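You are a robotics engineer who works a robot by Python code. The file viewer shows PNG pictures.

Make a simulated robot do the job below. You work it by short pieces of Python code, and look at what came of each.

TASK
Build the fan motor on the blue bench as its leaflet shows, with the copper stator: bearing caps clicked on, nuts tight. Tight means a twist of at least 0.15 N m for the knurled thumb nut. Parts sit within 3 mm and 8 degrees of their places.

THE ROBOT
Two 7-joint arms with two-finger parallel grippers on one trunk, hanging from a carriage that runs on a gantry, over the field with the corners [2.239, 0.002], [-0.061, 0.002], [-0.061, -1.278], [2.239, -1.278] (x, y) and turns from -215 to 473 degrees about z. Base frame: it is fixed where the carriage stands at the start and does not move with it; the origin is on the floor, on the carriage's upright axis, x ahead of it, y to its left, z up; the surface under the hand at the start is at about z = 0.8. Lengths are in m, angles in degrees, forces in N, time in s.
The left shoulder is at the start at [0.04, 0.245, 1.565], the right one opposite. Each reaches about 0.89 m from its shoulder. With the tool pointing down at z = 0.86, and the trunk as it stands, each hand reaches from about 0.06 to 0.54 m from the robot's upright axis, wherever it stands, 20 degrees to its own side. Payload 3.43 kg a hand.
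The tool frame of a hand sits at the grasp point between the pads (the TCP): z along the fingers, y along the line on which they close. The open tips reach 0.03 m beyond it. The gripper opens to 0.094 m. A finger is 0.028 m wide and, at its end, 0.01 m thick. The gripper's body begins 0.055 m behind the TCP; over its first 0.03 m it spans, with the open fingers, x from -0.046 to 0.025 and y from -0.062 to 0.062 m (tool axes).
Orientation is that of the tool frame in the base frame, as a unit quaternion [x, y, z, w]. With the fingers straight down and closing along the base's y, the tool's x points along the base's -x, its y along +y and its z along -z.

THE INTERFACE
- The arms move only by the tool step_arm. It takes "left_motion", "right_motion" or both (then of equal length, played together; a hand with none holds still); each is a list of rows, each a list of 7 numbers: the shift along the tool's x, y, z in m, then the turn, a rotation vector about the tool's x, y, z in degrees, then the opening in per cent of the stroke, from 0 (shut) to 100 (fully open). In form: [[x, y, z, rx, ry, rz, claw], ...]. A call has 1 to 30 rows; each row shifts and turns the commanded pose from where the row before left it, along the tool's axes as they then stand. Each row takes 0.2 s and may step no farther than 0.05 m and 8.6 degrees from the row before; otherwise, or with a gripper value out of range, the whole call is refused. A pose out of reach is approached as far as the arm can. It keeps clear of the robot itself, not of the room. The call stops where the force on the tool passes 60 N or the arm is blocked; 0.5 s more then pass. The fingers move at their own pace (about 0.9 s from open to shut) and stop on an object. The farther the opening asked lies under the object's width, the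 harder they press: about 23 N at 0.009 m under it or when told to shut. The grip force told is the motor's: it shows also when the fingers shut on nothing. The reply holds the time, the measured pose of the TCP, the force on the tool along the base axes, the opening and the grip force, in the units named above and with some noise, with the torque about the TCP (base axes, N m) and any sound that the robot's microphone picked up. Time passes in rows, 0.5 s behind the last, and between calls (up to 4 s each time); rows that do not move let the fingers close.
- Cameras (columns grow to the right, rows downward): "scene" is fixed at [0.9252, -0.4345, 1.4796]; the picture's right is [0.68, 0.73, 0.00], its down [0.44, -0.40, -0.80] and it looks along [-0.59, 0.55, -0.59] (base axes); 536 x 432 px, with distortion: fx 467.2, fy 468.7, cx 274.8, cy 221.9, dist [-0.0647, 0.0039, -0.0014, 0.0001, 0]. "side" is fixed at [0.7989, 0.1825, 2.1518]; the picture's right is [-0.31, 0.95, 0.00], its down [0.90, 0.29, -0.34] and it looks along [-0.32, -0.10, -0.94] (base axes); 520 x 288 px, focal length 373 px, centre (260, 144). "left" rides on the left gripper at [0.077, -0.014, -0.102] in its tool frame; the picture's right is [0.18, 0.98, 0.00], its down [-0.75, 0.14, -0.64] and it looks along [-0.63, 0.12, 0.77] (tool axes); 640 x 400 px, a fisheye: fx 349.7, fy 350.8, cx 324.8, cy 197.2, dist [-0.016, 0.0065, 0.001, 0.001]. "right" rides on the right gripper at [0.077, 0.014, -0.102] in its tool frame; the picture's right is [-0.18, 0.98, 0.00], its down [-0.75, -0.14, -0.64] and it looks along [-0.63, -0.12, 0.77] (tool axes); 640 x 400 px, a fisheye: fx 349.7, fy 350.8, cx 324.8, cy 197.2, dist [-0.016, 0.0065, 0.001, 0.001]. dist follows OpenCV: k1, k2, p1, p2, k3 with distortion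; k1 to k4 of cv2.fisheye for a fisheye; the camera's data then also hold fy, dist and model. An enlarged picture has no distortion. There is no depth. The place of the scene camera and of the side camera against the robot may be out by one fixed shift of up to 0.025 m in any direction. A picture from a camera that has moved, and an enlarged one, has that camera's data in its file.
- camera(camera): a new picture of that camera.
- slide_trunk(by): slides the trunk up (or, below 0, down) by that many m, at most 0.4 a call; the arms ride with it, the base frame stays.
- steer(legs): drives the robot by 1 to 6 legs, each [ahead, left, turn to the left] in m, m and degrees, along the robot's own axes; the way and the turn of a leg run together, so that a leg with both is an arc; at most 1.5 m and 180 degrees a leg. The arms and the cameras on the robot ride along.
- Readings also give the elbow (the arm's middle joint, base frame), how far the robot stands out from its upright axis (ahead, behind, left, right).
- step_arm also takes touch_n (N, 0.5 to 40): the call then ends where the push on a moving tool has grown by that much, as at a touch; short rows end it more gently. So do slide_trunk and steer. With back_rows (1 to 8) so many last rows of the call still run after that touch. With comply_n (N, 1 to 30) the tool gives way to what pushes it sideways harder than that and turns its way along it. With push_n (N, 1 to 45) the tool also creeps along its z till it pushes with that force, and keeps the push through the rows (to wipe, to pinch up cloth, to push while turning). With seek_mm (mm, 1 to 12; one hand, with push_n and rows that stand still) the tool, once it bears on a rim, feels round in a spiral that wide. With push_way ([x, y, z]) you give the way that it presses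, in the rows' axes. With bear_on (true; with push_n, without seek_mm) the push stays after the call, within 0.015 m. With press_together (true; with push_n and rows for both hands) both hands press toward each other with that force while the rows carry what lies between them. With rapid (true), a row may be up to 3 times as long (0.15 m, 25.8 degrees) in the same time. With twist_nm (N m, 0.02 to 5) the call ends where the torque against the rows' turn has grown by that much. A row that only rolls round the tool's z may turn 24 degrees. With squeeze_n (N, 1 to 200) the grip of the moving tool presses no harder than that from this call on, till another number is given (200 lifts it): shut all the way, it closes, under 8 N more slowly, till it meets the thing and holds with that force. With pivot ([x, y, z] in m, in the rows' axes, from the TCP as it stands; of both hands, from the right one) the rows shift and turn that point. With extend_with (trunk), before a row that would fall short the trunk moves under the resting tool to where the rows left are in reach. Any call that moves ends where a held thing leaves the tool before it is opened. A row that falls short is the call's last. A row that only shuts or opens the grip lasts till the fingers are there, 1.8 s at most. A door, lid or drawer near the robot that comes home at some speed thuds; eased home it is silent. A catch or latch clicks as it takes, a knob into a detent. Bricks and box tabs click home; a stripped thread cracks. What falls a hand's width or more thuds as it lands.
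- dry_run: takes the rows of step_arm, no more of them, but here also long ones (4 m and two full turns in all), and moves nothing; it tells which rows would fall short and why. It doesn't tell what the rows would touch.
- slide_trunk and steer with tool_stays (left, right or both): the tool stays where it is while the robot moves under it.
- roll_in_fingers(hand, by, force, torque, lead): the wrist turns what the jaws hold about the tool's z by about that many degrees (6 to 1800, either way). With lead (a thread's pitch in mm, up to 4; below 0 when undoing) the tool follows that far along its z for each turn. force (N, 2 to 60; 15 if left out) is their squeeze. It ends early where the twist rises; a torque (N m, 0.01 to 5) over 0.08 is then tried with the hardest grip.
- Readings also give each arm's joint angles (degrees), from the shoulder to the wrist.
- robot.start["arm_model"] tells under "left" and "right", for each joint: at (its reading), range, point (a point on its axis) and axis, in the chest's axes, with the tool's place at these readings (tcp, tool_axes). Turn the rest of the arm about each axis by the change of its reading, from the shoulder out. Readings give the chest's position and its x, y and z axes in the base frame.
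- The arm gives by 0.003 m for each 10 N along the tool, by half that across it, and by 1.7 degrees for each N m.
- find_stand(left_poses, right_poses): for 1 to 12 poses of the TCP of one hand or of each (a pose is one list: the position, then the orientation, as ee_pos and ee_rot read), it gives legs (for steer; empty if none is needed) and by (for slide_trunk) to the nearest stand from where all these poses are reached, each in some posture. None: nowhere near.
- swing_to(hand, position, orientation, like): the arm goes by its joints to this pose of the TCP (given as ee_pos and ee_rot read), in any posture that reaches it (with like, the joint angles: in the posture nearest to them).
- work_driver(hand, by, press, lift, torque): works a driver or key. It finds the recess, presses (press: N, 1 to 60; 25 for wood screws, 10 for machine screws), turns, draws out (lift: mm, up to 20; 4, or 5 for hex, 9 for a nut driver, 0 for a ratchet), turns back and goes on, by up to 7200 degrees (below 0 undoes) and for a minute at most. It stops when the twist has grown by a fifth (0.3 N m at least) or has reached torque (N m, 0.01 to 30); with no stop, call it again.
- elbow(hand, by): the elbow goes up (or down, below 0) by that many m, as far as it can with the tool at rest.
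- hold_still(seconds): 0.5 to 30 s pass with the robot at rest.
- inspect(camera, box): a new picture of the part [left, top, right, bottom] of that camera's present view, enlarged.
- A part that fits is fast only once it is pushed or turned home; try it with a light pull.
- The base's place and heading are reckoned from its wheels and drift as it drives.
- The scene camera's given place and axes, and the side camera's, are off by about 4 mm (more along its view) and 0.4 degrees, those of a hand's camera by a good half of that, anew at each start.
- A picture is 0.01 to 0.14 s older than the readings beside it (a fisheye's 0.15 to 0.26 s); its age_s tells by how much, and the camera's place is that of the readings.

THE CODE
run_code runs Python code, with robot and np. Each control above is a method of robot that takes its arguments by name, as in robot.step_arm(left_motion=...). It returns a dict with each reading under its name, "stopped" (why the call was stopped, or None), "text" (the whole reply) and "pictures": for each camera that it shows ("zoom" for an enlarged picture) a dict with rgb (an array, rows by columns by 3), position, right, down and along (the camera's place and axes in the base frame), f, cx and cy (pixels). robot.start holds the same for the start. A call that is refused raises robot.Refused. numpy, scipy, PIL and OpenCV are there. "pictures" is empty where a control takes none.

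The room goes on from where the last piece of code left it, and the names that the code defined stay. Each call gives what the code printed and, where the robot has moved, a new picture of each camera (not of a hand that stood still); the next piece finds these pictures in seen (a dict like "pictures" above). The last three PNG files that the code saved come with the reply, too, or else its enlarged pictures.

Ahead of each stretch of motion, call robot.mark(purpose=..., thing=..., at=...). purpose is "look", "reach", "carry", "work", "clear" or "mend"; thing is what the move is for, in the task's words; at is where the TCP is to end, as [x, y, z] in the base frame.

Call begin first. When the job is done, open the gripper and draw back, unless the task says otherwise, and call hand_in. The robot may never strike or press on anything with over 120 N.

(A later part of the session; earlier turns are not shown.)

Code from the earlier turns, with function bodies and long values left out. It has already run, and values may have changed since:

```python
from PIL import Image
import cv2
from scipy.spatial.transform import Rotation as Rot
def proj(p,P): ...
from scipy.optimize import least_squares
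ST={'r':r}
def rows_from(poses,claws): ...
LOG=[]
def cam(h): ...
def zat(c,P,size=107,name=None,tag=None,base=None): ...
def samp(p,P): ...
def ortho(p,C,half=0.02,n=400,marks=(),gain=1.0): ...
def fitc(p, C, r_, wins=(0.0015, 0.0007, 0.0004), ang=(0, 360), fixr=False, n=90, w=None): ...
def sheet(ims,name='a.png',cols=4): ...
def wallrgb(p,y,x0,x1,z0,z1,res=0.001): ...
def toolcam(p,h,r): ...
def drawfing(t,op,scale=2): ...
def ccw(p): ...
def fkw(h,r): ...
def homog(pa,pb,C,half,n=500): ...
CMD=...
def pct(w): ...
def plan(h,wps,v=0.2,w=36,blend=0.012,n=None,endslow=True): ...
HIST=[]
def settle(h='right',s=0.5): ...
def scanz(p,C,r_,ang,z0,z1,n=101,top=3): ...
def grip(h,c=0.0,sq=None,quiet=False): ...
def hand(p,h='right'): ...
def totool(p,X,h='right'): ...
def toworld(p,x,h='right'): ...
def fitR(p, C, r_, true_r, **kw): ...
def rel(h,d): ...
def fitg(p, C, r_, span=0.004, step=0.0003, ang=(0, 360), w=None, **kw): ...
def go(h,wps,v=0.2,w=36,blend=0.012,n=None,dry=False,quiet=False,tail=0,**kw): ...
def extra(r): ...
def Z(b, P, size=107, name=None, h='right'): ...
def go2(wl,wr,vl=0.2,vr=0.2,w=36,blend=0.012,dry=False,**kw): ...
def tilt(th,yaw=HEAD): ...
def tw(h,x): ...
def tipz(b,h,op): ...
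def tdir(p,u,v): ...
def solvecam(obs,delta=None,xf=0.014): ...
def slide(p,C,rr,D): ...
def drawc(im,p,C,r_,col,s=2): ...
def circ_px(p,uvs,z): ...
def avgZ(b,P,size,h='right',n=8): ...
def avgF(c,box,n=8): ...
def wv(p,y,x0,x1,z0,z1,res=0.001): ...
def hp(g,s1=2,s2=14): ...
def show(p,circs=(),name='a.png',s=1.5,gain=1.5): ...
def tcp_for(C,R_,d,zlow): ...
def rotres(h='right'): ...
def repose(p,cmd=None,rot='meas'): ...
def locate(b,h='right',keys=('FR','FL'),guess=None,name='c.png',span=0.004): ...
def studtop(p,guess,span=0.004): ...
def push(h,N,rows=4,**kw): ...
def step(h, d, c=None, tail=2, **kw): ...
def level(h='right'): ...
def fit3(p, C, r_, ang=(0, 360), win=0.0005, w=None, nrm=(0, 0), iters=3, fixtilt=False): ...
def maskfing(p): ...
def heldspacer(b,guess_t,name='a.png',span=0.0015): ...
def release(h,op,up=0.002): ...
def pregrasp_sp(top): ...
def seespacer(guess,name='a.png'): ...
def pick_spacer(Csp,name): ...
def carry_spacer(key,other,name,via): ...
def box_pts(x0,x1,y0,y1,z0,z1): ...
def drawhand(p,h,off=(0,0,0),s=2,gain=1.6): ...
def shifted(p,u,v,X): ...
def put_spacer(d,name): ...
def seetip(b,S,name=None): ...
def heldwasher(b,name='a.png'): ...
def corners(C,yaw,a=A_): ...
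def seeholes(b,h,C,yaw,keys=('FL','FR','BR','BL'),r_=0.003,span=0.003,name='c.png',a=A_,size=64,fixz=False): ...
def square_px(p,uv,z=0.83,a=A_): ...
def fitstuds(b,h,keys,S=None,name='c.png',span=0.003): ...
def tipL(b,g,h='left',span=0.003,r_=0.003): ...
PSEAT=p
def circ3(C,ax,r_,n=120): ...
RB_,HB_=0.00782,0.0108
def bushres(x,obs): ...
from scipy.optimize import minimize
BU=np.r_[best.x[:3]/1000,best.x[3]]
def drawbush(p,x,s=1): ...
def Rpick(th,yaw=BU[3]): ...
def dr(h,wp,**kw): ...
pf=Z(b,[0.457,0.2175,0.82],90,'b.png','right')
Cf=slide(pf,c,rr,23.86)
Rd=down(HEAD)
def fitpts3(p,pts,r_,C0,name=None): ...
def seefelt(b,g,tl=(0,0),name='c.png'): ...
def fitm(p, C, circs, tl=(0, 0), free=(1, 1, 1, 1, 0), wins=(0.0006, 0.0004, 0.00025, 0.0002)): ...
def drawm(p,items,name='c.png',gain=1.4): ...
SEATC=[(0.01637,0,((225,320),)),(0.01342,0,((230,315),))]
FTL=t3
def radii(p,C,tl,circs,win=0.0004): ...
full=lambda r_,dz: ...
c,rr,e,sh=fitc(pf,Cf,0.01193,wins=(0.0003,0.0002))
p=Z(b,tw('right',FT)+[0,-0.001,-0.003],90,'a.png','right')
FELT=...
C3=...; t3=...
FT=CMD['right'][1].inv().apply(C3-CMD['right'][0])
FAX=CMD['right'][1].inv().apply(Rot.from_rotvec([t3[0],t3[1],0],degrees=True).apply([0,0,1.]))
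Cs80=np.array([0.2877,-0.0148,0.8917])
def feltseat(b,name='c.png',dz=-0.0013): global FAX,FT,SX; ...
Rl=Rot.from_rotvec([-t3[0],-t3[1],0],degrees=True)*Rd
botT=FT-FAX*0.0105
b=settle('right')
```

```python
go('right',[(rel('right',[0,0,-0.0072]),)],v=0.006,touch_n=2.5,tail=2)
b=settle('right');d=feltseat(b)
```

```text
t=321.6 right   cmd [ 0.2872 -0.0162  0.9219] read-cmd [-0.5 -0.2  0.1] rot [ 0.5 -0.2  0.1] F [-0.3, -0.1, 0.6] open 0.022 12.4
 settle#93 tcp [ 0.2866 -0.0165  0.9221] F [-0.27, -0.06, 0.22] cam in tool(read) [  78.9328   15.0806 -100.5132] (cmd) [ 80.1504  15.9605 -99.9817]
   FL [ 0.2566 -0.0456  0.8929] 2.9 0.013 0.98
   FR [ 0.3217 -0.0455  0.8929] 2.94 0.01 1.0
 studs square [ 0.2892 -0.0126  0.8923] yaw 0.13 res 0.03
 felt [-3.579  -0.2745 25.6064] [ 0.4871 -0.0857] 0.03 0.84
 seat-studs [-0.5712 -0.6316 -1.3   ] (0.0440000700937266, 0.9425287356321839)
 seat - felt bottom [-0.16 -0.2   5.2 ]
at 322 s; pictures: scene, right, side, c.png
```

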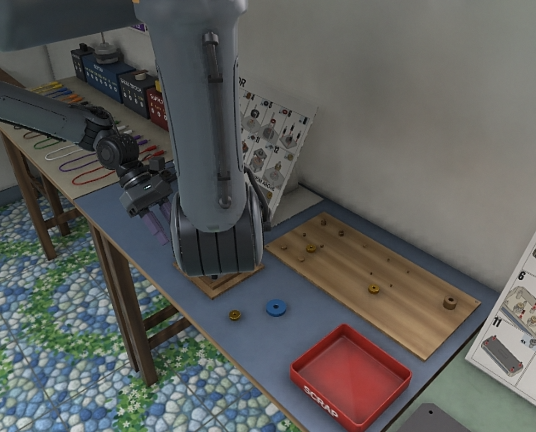

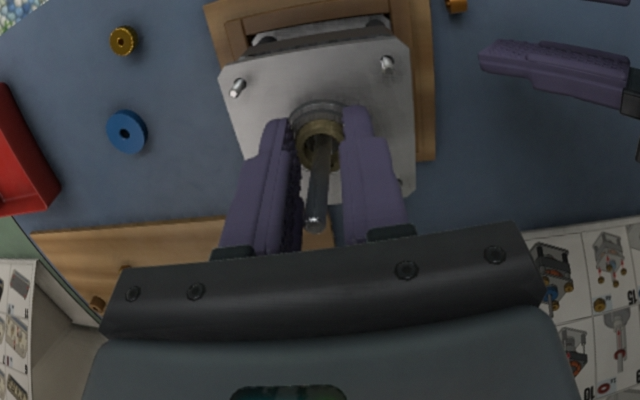

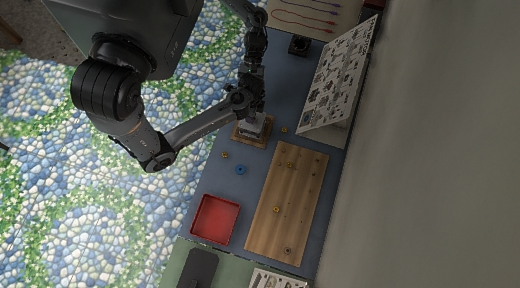

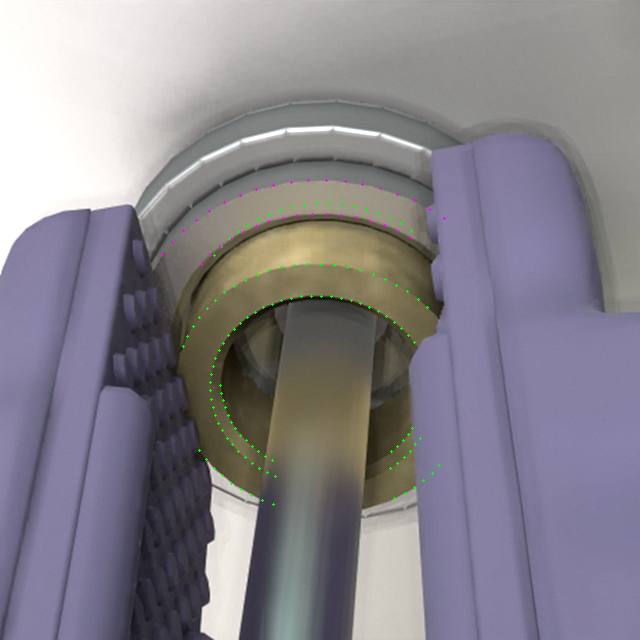

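```python
go('right',[(rel('right',[0,0,-0.001]),)],v=0.006,touch_n=2.5,quiet=True)
robot.mark(purpose='clear',thing='felt ring',at=[0.2872,-0.0162,0.921])
grip('right',pct(0.04),quiet=True)
b=settle('right')
Cs,ys=fitstuds(b,'right',('FL','FR'),S=np.array([0.2890,-0.0120,0.8248]),name=None)
p=Z(b,SX,115,None,'right');maskfing(p)
SEATF=[(0.01637,0,((-60,60),(120,300))),(0.01342,0,((-60,60),(120,300)))]
best=min((fitm(p,Cs+[dx,dy,-0.0015],SEATF,free=(1,1,1,0,0)) for dx in(-0.0005,) for dy in(-0.0005,0)),key=lambda z:z[2]);SX=best[0];print((SX-Cs)*1000,best[2:])
F2=[(0.01193,0,((-60,60),(120,300))),(0.00914,0,((-60,55),(125,300)))]
best=min((fitm(p,SX+[0,0,dz],F2,free=(1,1,1,1,1),wins=(0.0004,0.0003,0.0002)) for dz in(0,0.001,0.002)),key=lambda z:z[2]);print('felt-seat',(best[0]-SX)*1000,best[1:])
drawm(p,[(best[0],best[1],F2),(SX,(0,0),SEATF)],'c.png')
```

```text
settle#94 tcp [ 0.2862 -0.0175  0.9202] F [-0.22, 0.02, 0.34] cam in tool(read) [  76.9635   14.6365 -102.5168] (cmd) [  79.1736   15.9878 -101.1064]
   FL [ 0.2567 -0.0455  0.8929] 2.91 0.013 0.98
   FR [ 0.3218 -0.0454  0.8929] 2.96 0.012 1.0
 studs square [ 0.2893 -0.0126  0.8923] yaw 0.12 res 0.03
[-0.4694 -0.3935 -1.7961] (0.03390586462717442, 0.91)
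felt-seat [-0.0555  0.0138  1.4617] (array([-0.064 , -0.1678]), 0.01968500630606003, 0.9459459459459459)
at 324 s; pictures: scene, right, side, c.png
```

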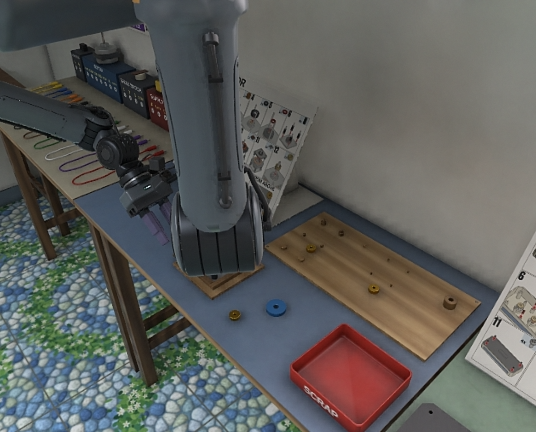

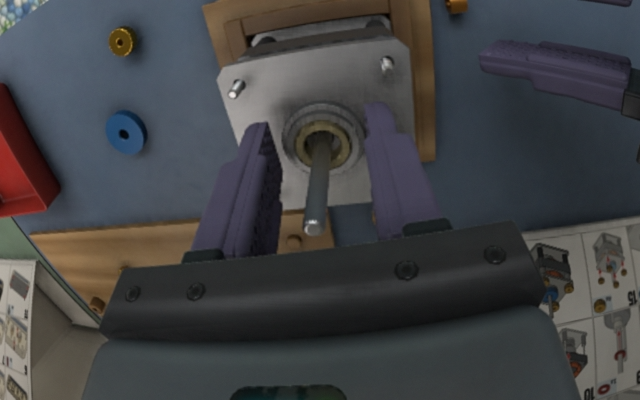

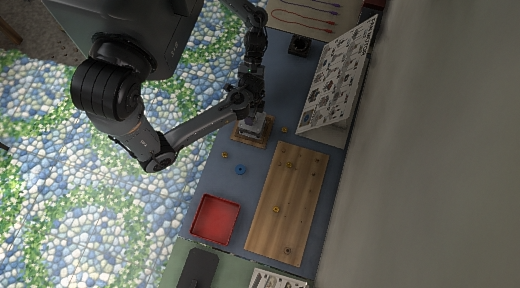

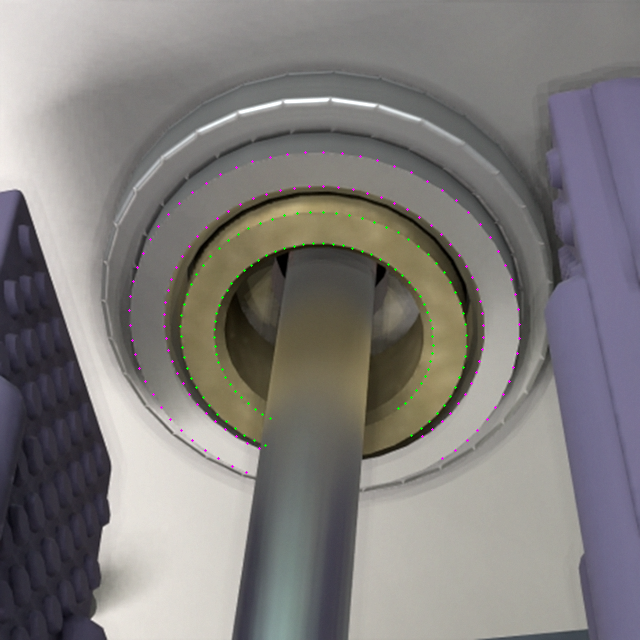

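```python
S80=Cs80+np.array([0.05,0.87,-1.76])/1000
ims=[ortho(PSEAT,S80+[0,0,-dz],0.016,400,[(S80+[0,0,-dz],0.0123)],gain=1.6) for dz in (0.008,0.009,0.010)]
TIPC=[(0.0028,0,((0,360),))]
pt=Z(b,Cs+[-0.001,0,0.0502],64,None,'right')
tp,rr,e,sh=fitg(pt,Cs+[-0.001,0,0.0502],0.00275,span=0.003,step=0.0002,wins=(0.0003,0.0002));print('tip-studs',(tp-Cs)*1000,rr*2000,e,sh)
ims.append(ortho(pt,tp,0.007,400,[(tp,rr),(tp-[0,0,0.0012],0.004)],gain=1.2));sheet(ims,'a.png',4)
TIP_S=tp-Cs;SEAT_S=SX-Cs
bl=settle('left');pl=Z(bl,BU[:3],64,None,'left')
obs=[(pl,-1,[(225,362),(300,359),(360,366),(414,392),(350,397),(280,388)]),(pl,1,[(243,234),(320,224),(380,234),(431,258)])]
m=minimize(lambda z:np.sum(np.square(bushres(np.r_[z[:2]/1000,BU[2],z[2]],obs))),[202,-60,7],method='Nelder-Mead',options=dict(xatol=0.01,fatol=1e-5,initial_simplex=np.array([202,-60,7])+np.vstack([np.zeros(3),np.eye(3)*2])));print(m.x,m.fun)
BU2=np.r_[m.x[:2]/1000,BU[2],m.x[2]];Image.fromarray(drawbush(pl,BU2)).save('b.png')
```

```text
tip-studs [-0.5474  0.5179 50.2   ] 5.611154210385515 0.04586915584800749 0.8
 settle#95 tcp [ 0.1798 -0.0596  0.8725] F [0.11, 0.01, -0.14] cam in tool(read) [  76.0776  -14.1085 -101.0806] (cmd) [  77.961   -16.3716 -100.7414]
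[203.2051 -60.3827   7.5573] 0.07995377093280791
at 325 s; pictures: scene, side, a.png, b.png
```

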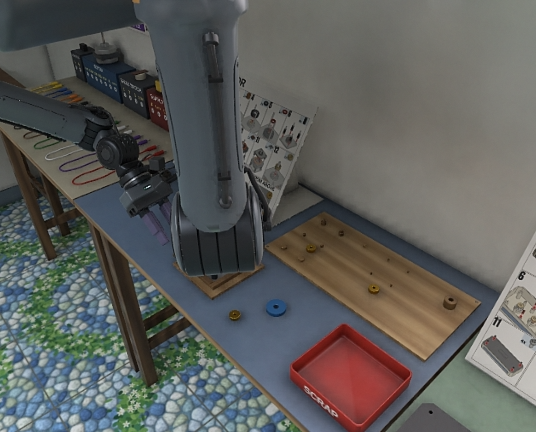

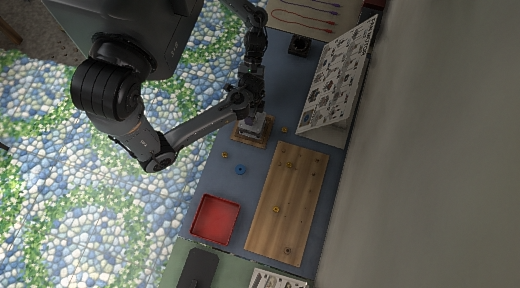

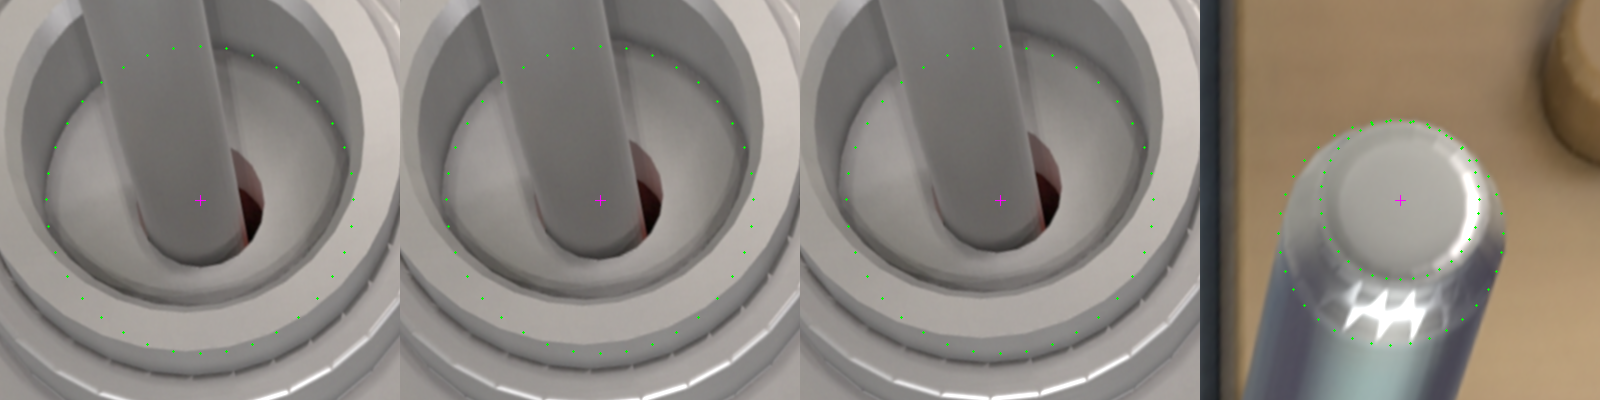

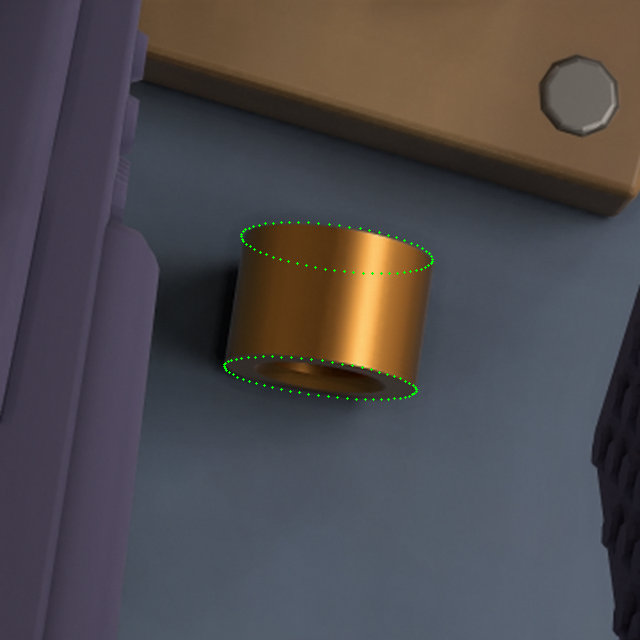

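```python
Rp=Rpick(45,BU2[3]);BT=np.array([-0.0085,0,0.0245]);P=BU2[:3]-Rp.apply(BT)
robot.mark(purpose='reach',thing='bronze bush (left hand) and blue cap (right hand)',at=[float(v) for v in P])
wpL=[(P+[-0.002,0,0.006],Rp,pct(0.026))]
wpR=[(np.array([0.288,-0.016,0.985]),Rd,pct(0.04)),(np.array([0.36,-0.012,0.975]),Rd,pct(0.046)),(np.array([0.455,-0.005,0.90]),Rd,pct(0.052)),(np.array([0.461,-0.004,0.865]),Rd,pct(0.052))]
go2(wpL,wpR,vl=0.05,vr=0.18,dry=True,blend=0.008)
go2(wpL,wpR,vl=0.05,vr=0.18,blend=0.008)
bl=settle('left');pl=Z(bl,BU2[:3],100,None,'left');Image.fromarray(drawbush(pl,BU2)).save('b.png')
b=settle('right');pcap=Z(b,[0.461,-0.004,0.808],110,'a.png','right')
```

```text
11 every row is in reach
t=327.2 left cmd [ 0.19   -0.0619  0.8367] read-cmd [-0.2  1.2 -0.6] rot [-0.2  0.1 -0.3] F [0.0, 0.6, 0.6] open 0.0263 q [-24.4, 18.1, -8.7, 82.5, -56.1, -17.3, 151.2]
t=327.2 right cmd [ 0.461 -0.004  0.865] read-cmd [-1.  -0.1 -0.2] rot [ 0.6 -0.2  0.2] F [0.2, 0.4, 0.4] open 0.0519 q [-16.3, 20.2, -31.0, 99.0, -25.6, -72.6, 60.1]
 settle#96 tcp [ 0.1898 -0.0608  0.8361] F [-0.1, 0.56, 0.1] cam in tool(read) [  78.0962  -15.5547 -102.5109] (cmd) [  77.8343  -17.0538 -101.8681]
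 settle#97 tcp [ 0.4606 -0.0046  0.8632] F [0.16, 0.02, -0.14] cam in tool(read) [  78.8494   14.9181 -101.9482] (cmd) [ 80.51   15.427 -99.3  ]
at 328 s; pictures: scene, right, left, side, b.png, a.png
```

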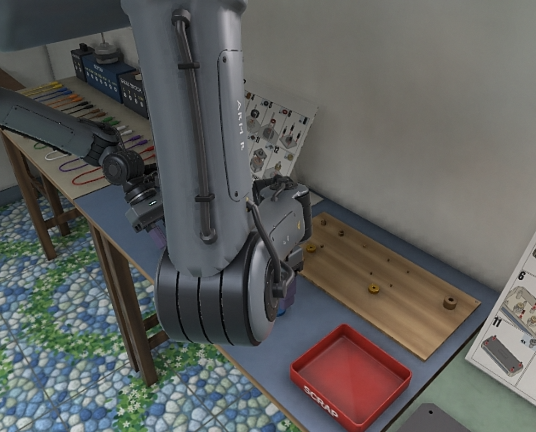

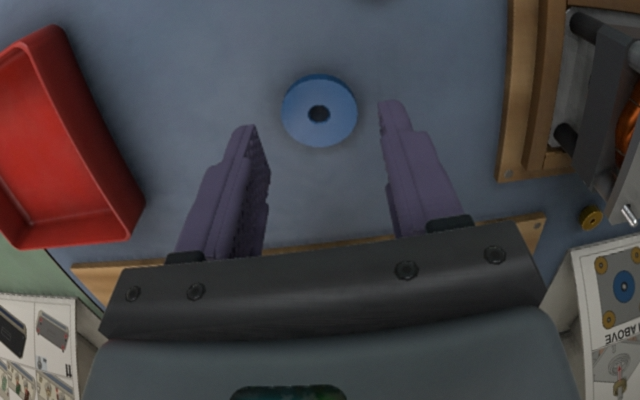

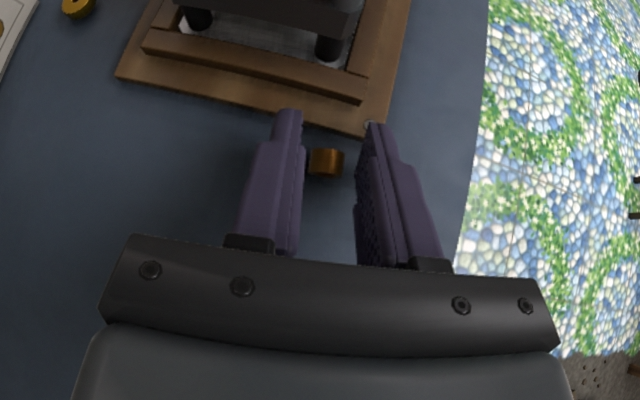

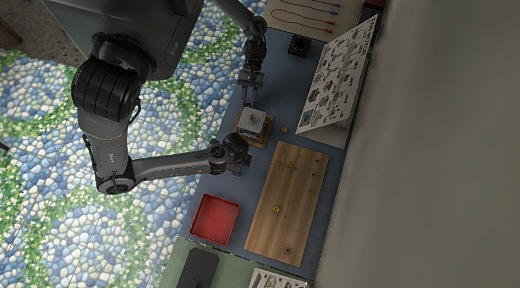

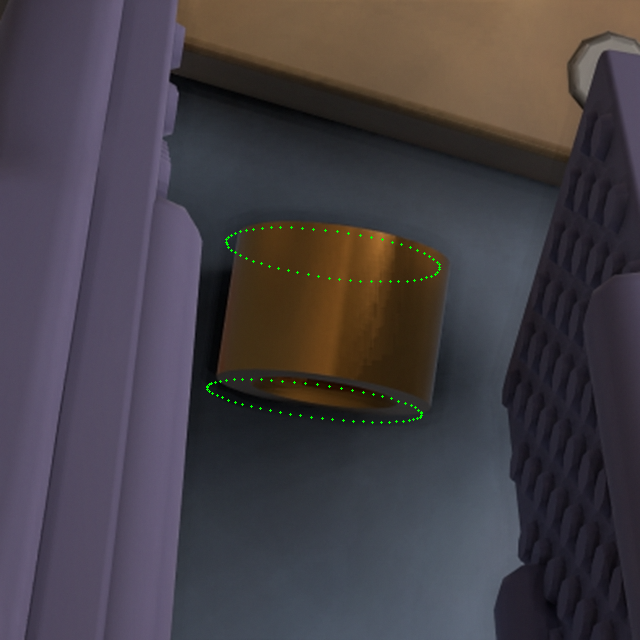

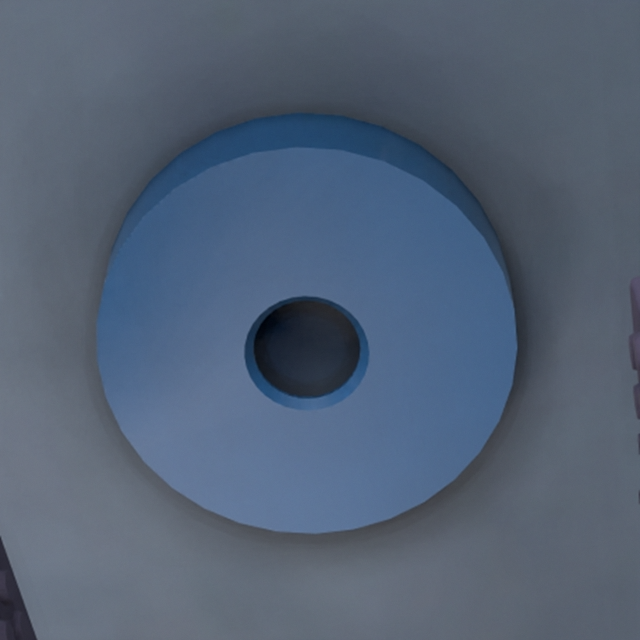

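```python
robot.mark(purpose='reach',thing='bronze bush',at=[float(v) for v in P])
r=go('left',[(P+[0.0007,-0.0007,0.0],Rp,pct(0.024))],v=0.008,touch_n=2.5,tail=2)
print(r.get('left_mean force'))
if r['stopped'] or (r.get('left_mean force') or [0,0,0])[2]>1: go('left',[(rel('left',[0,0,0.0008]),)],n=1)
r=grip('left',0,16)
bl=settle('left');pl=Z(bl,BU2[:3],100,None,'left');Image.fromarray(drawbush(pl,BU2)).save('b.png')
print(CMD['left'][1].inv().apply(BU2[:3]-CMD['left'][0])*1000)
```

```text
t=330.2 left STOP: stopped in row 8 (left hand): the force on the tool changed by as much as was asked; the commanded pose now lies on the row's line, as far along as the tool got cmd [ 0.1927 -0.0626  0.8307] read-cmd [-0.4  2.4 -0.7] rot [-0.2  0.1 -0.3] F [-0.8, -0.4, 0.2] open 0.0242 0.1
None
t=330.7 left   cmd [ 0.1927 -0.0626  0.8315] read-cmd [0.2 0.6 1. ] rot [-0.2  0.1 -0.3] F [-0.1, -0.4, -0.1] open 0.0242 0.1
t=332.5 stopped=None
 left pos [0.1928, -0.0621, 0.8324] rot [0.923, 0.059, 0.38, -0.022] F [-0.2, 0.5, 0.1] T [0.02, 0.01, -0.03] open 0.0142 grip 13.7 q [-24.0, 17.7, -9.1, 81.5, -55.6, -17.2, 150.4]
 > left joints allow a turn about the tool's z of: [360.0, -40.0]
 settle#98 tcp [ 0.1928 -0.0621  0.8324] F [0.03, -0.18, 0.49] cam in tool(read) [  75.9861  -15.3472 -102.1805] (cmd) [  77.2072  -16.4388 -102.2123]
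[-9.4913 -0.786  24.6401]
at 333 s; pictures: scene, left, side, b.png
```

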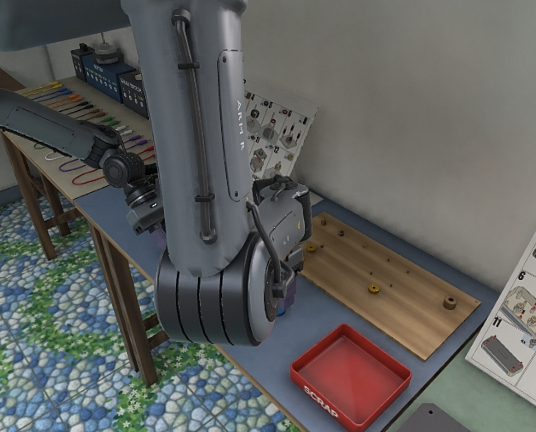

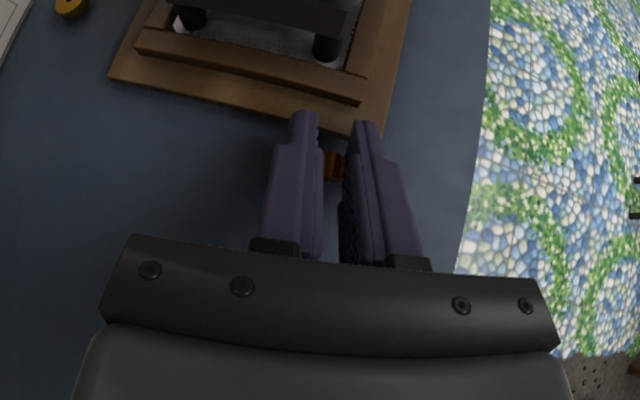

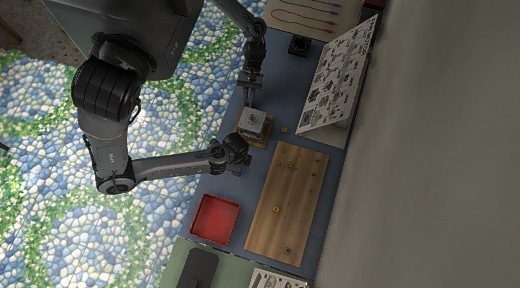

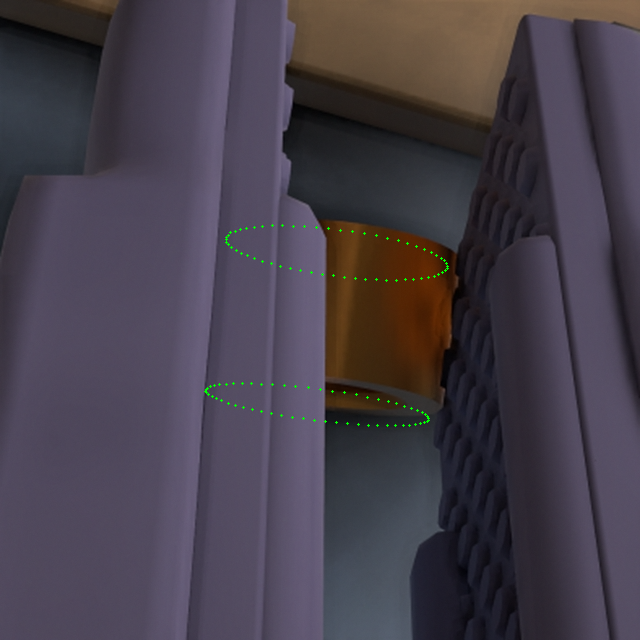

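```python
BT=np.array([-0.0094,0,0.0253]);Rf=tilt(45,90)
F=np.array([0.2875,-0.0128,0.970])-Rf.apply(BT)
robot.mark(purpose='carry',thing='bronze bush',at=[float(v) for v in F-[0,0,0.057]])
Pn=CMD['left'][0].copy()
wp=[(Pn+[-0.006,0,0.04],Rp,0),(F+[-0.07,-0.005,-0.002],Rf,0),(F,Rf,0)]
t=dr('left',wp,v=0.15,w=38)
if 'every row' in t:
    go('left',wp,v=0.15,w=38)
    bl=settle('left');show(bl,name='a.png',s=2);pl=Z(bl,tw('left',BT),110,'b.png','left');print(ST['r']['left_joint angles'])
```

```text
23 every row is in reach
t=338.1 left   cmd [ 0.2875 -0.0373  0.9812] read-cmd [ 0.4  3.4 -0.2] rot [-0.2  0.2 -0.2] F [1.2, 0.0, -0.9] open 0.0141 13.6
 settle#99 tcp [ 0.2884 -0.0339  0.9809] F [0.14, 0.34, -0.09] cam in tool(read) [  76.3377  -15.3728 -103.1374] (cmd) [  73.8972  -15.9    -100.7064]
[-23.6, 13.9, -69.6, 107.2, 70.8, -27.3, -3.1]
at 339 s; pictures: scene, left, side, a.png, b.png
```

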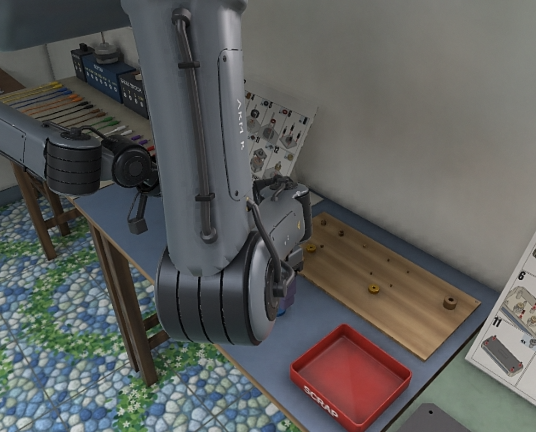

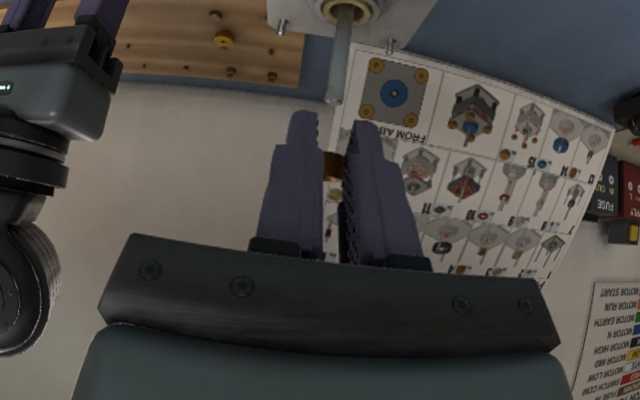

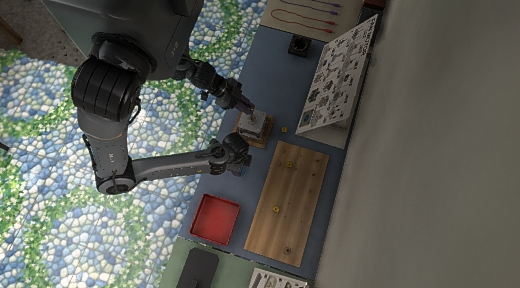

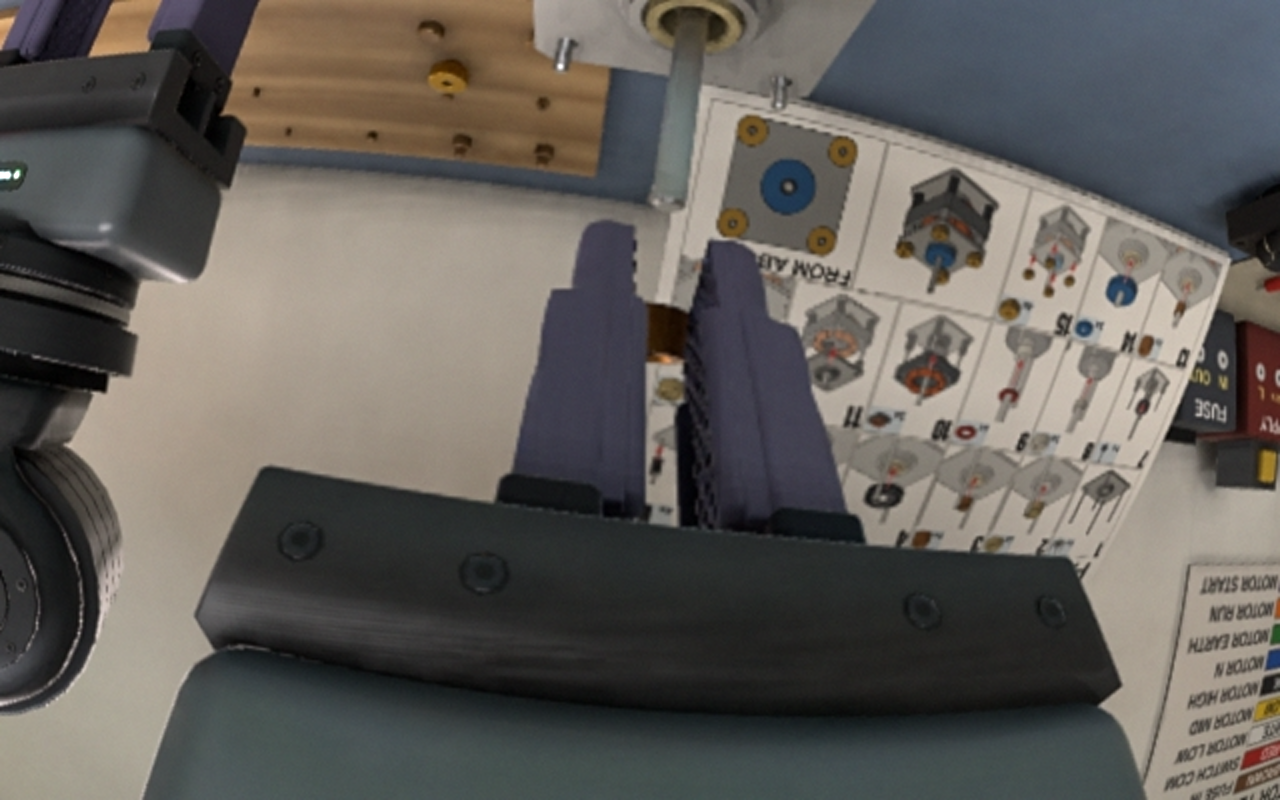

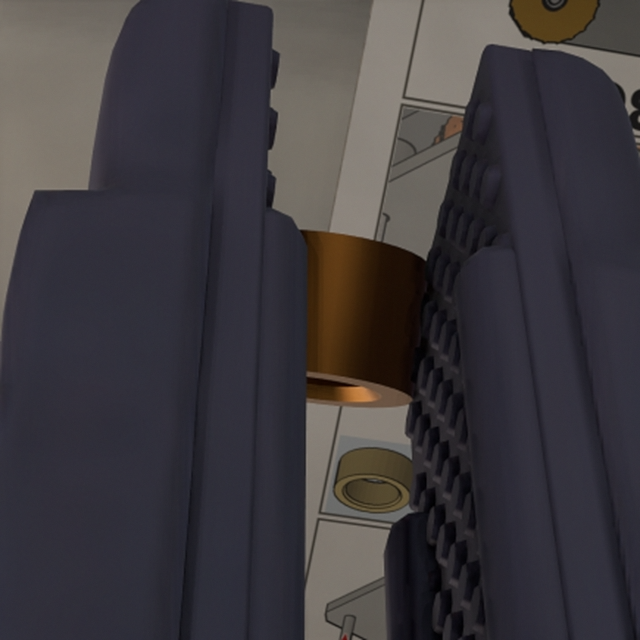

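```python
g0=np.array([0.2875,-0.0128-0.003,0.8913])
cs=corners(g0,0.28)
pBL=Z(bl,cs['BL'],64,None,'left');pBR=Z(bl,cs['BR'],64,None,'left');pT=Z(bl,g0+[0,0,0.05],64,None,'left');pS=Z(bl,g0+[0,0.004,0],100,None,'left')
def mark(p,items):
    im=np.clip(p['rgb']*1.3,0,255).astype(np.uint8).copy()
    for C,r_ in items:
        for u,v in proj(p,circ3(C,[0,0,1],r_,36)): cv2.circle(im,(int(round(u)),int(round(v))),1,(0,255,0),-1)
    return im
sheet([mark(pBL,[(cs['BL'],0.0015)]),mark(pBR,[(cs['BR'],0.0015)]),mark(pT,[(g0+TIP_S,0.0024)]),mark(pS,[(g0+SEAT_S+[0,0,0.0015],0.01193),(g0+SEAT_S+[0,0,0.0015],0.00914)])],'a.png',2)
```

```text
at 339 s; pictures: a.png
```

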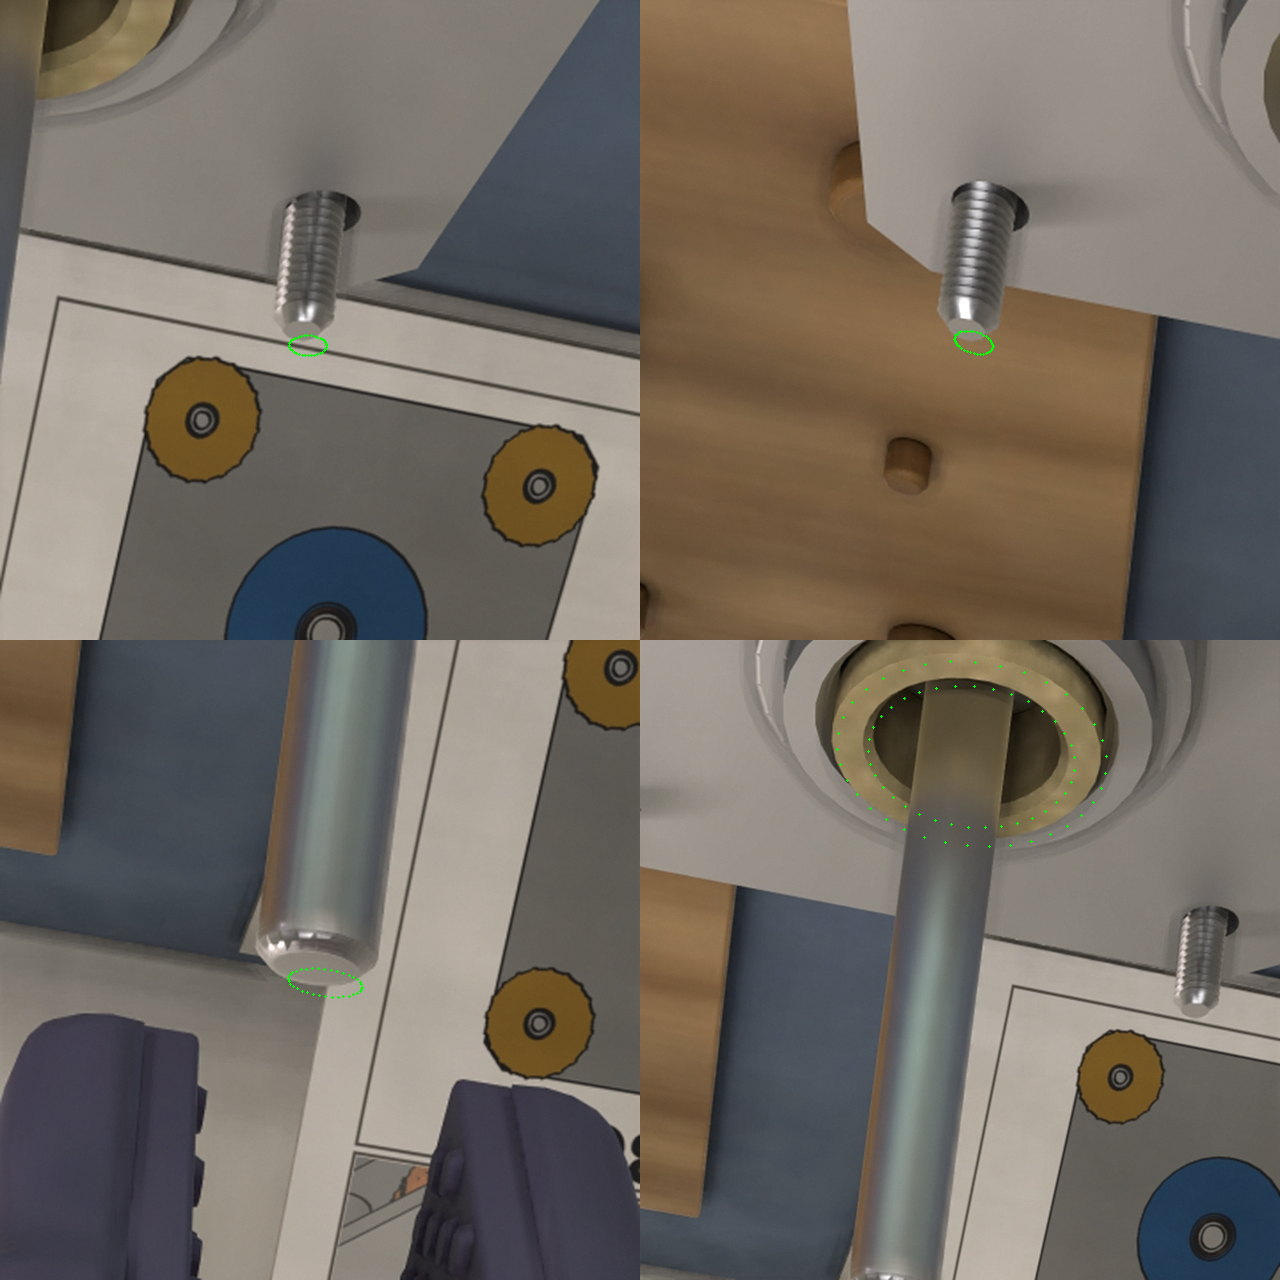

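```python
fc=proj(pS,g0+SEAT_S+[0,0,0.0015])[0]+[-5,-9.5]
ob=[(pBL,corners([0,0,0],0.28)['BL'],(302,329)),(pBR,corners([0,0,0],0.28)['BR'],(325,329)),(pT,TIP_S,(314,328))]
def solveg(ob,g0):
    s=least_squares(lambda g:np.concatenate([(proj(p,g+o)[0]-uv)/p['f']*170 for p,o,uv in ob]),g0,x_scale=1e-3);return s.x,s.fun.round(2)
print(solveg(ob,g0));print(solveg(ob[:2],g0));print(solveg(ob+[(pS,SEAT_S+[0,0,0.0015],fc)],g0))
G,_=solveg(ob,g0)
pl=Z(bl,tw('left',BT),64,None,'left');maskfing(pl)
def drawb(p,C,ax,name='b.png'):
    im=np.clip(p['rgb']*2.0,0,255).astype(np.uint8).copy()
    for cc,r_ in ((C+ax*HB_/2,RB_),(C-ax*HB_/2,RB_),(C+ax*HB_/2,0.00515)):
        for u,v in proj(p,circ3(cc,ax,r_,72)): cv2.circle(im,(int(round(u)),int(round(v))),1,(0,255,0),-1)
    Image.fromarray(cv2.resize(im,None,fx=1.6,fy=1.6,interpolation=cv2.INTER_CUBIC)).save(name)
drawb(pl,tw('left',BT),np.array([0,0,1.]))
```

```text
(array([ 0.2883, -0.0165,  0.8906]), array([-0.04,  0.19, -0.07, -0.1 ,  0.09, -0.06]))
(array([ 0.2883, -0.0162,  0.8904]), array([-0.03,  0.14,  0.03, -0.13]))
(array([ 0.2882, -0.016 ,  0.8905]), array([-0.07,  0.28,  0.05,  0.02,  0.14, -0.04, -0.13, -0.21]))
at 339 s; pictures: b.png
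```

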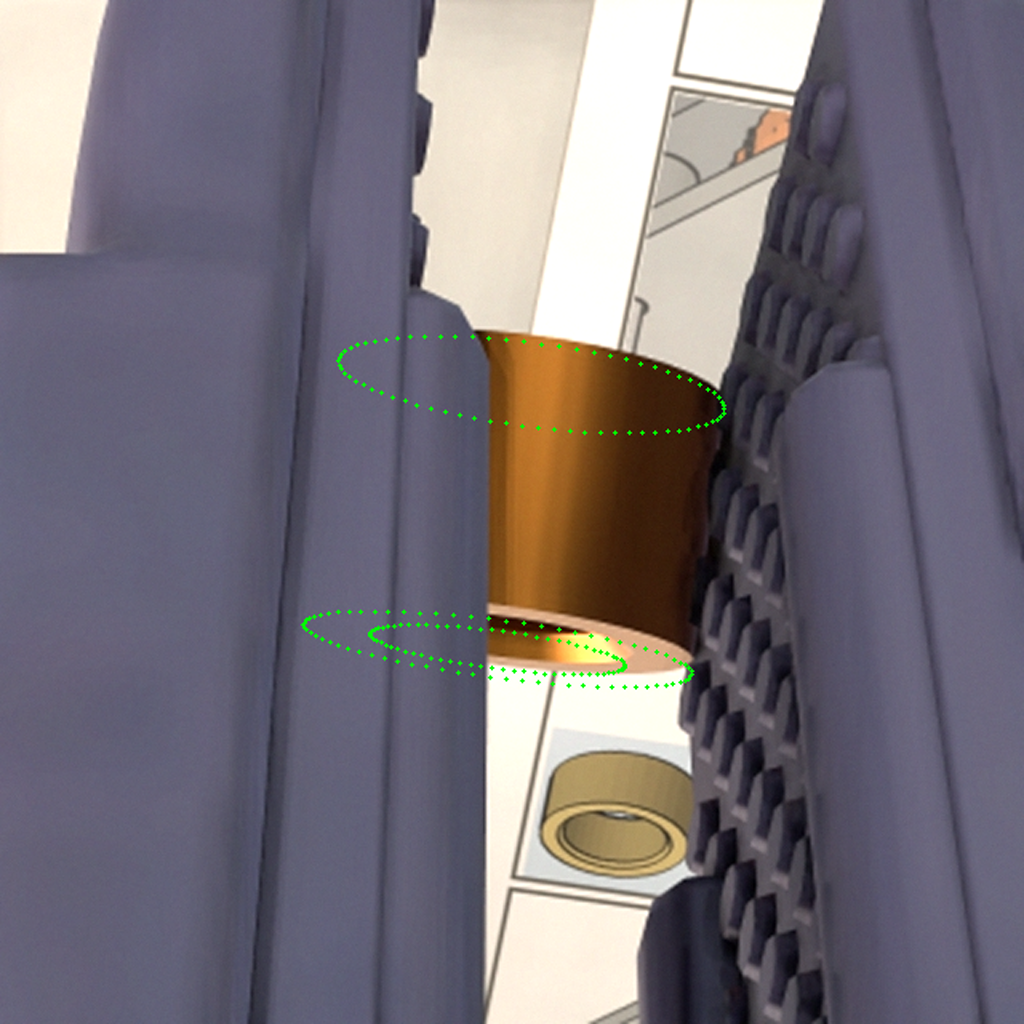

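```python
def wall(p,C,ax):
    o=p['position'];v=o-C;v-=ax*(v@ax);v/=np.linalg.norm(v);w_=np.cross(ax,v);out=[]
    for sgn in (1,):
        pass
    side=np.sign(w_@p['right'])
    for a in np.radians(np.arange(0,40,4.)):
        q=C+RB_*(np.cos(a)*v+np.sin(a)*w_*side);e=[]
        for s0 in (-HB_/2,HB_/2):
            t=s0+np.linspace(-0.0011,0.0011,111);S_=samp(p,q+t[:,None]*ax);G=np.nan_to_num(np.linalg.norm(np.gradient(S_,axis=0),axis=1))
            if s0>0: # first strong edge
                k=G.argmax();ks=[i for i in range(1,110) if G[i]>=G[i-1] and G[i]>=G[i+1] and G[i]>0.35*G.max()];k=ks[0] if ks else k
            else: k=G.argmax()
            e.append(t[k]*1000)
        out.append(e)
    out=np.array(out);return np.median(out,0).round(2),np.median(out[:,1]-out[:,0]).round(2),np.linalg.norm(o-C)*1000
axb=-np.array([np.cos(np.radians(BU2[3])),np.sin(np.radians(BU2[3])),0])
for p in LOG[-40:]:
    if p.get('cam')=='left' and p.get('hist') in (95,96,98): print(p['hist'],p['f'],wall(p,BU2[:3],axb))
print(wall(pl,tw('left',BT),np.array([0,0,1.])))
```

```text
95 2387.5 (array([-5.22,  5.33]), np.float64(10.56), np.float64(194.9939296313238))
96 2180.3 (array([-5.9 ,  4.66]), np.float64(10.56), np.float64(158.83224710535575))
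98 2183.7 (array([-6.05,  4.44]), np.float64(10.52), np.float64(153.14677379611175))
(array([-5.7 ,  4.82]), np.float64(10.53), np.float64(153.77881577805258))
at 339 s; pictures: none, as the robot has not moved
```

```python
HB_=0.01055
BT=Rf.inv().apply(np.array([0.2877,-0.0124,0.9696])-CMD['left'][0]);print(BT*1000)
go('left',[(rel('left',[0,-0.0028,-0.0195]),)],v=0.03)
bl=settle('left')
g0=G+[0,0.0005,0];cs=corners(g0,0.28)
pBL=Z(bl,cs['BL'],64,None,'left');pBR=Z(bl,cs['BR'],64,None,'left');pT=Z(bl,g0+[0,0,0.053],64,None,'left');pS=Z(bl,g0+[0,0.004,0],100,None,'left')
sheet([mark(pBL,[(cs['BL'],0.0015)]),mark(pBR,[(cs['BR'],0.0015)]),mark(pT,[(g0+TIP_S,0.0024),(tw('left',BT)-[0,0,HB_/2],RB_)]),mark(pS,[(g0+SEAT_S+[0,0,0.0015],0.01193),(g0+SEAT_S+[0,0,0.0015],0.00914)])],'a.png',2)
```

```text
[-9.4    -0.2    25.8657]
t=340.1 left   cmd [ 0.2875 -0.0401  0.9617] read-cmd [-0.7  1.8  0.4] rot [ 0.   0.2 -0.2] F [0.6, 1.0, -0.4] open 0.0141 13.6
 settle#100 tcp [ 0.2869 -0.0384  0.9622] F [0.2, 0.35, 0.07] cam in tool(read) [  76.0043  -13.363  -101.7361] (cmd) [  74.3214  -12.3    -100.9893]
at 341 s; pictures: scene, left, side, a.png
```

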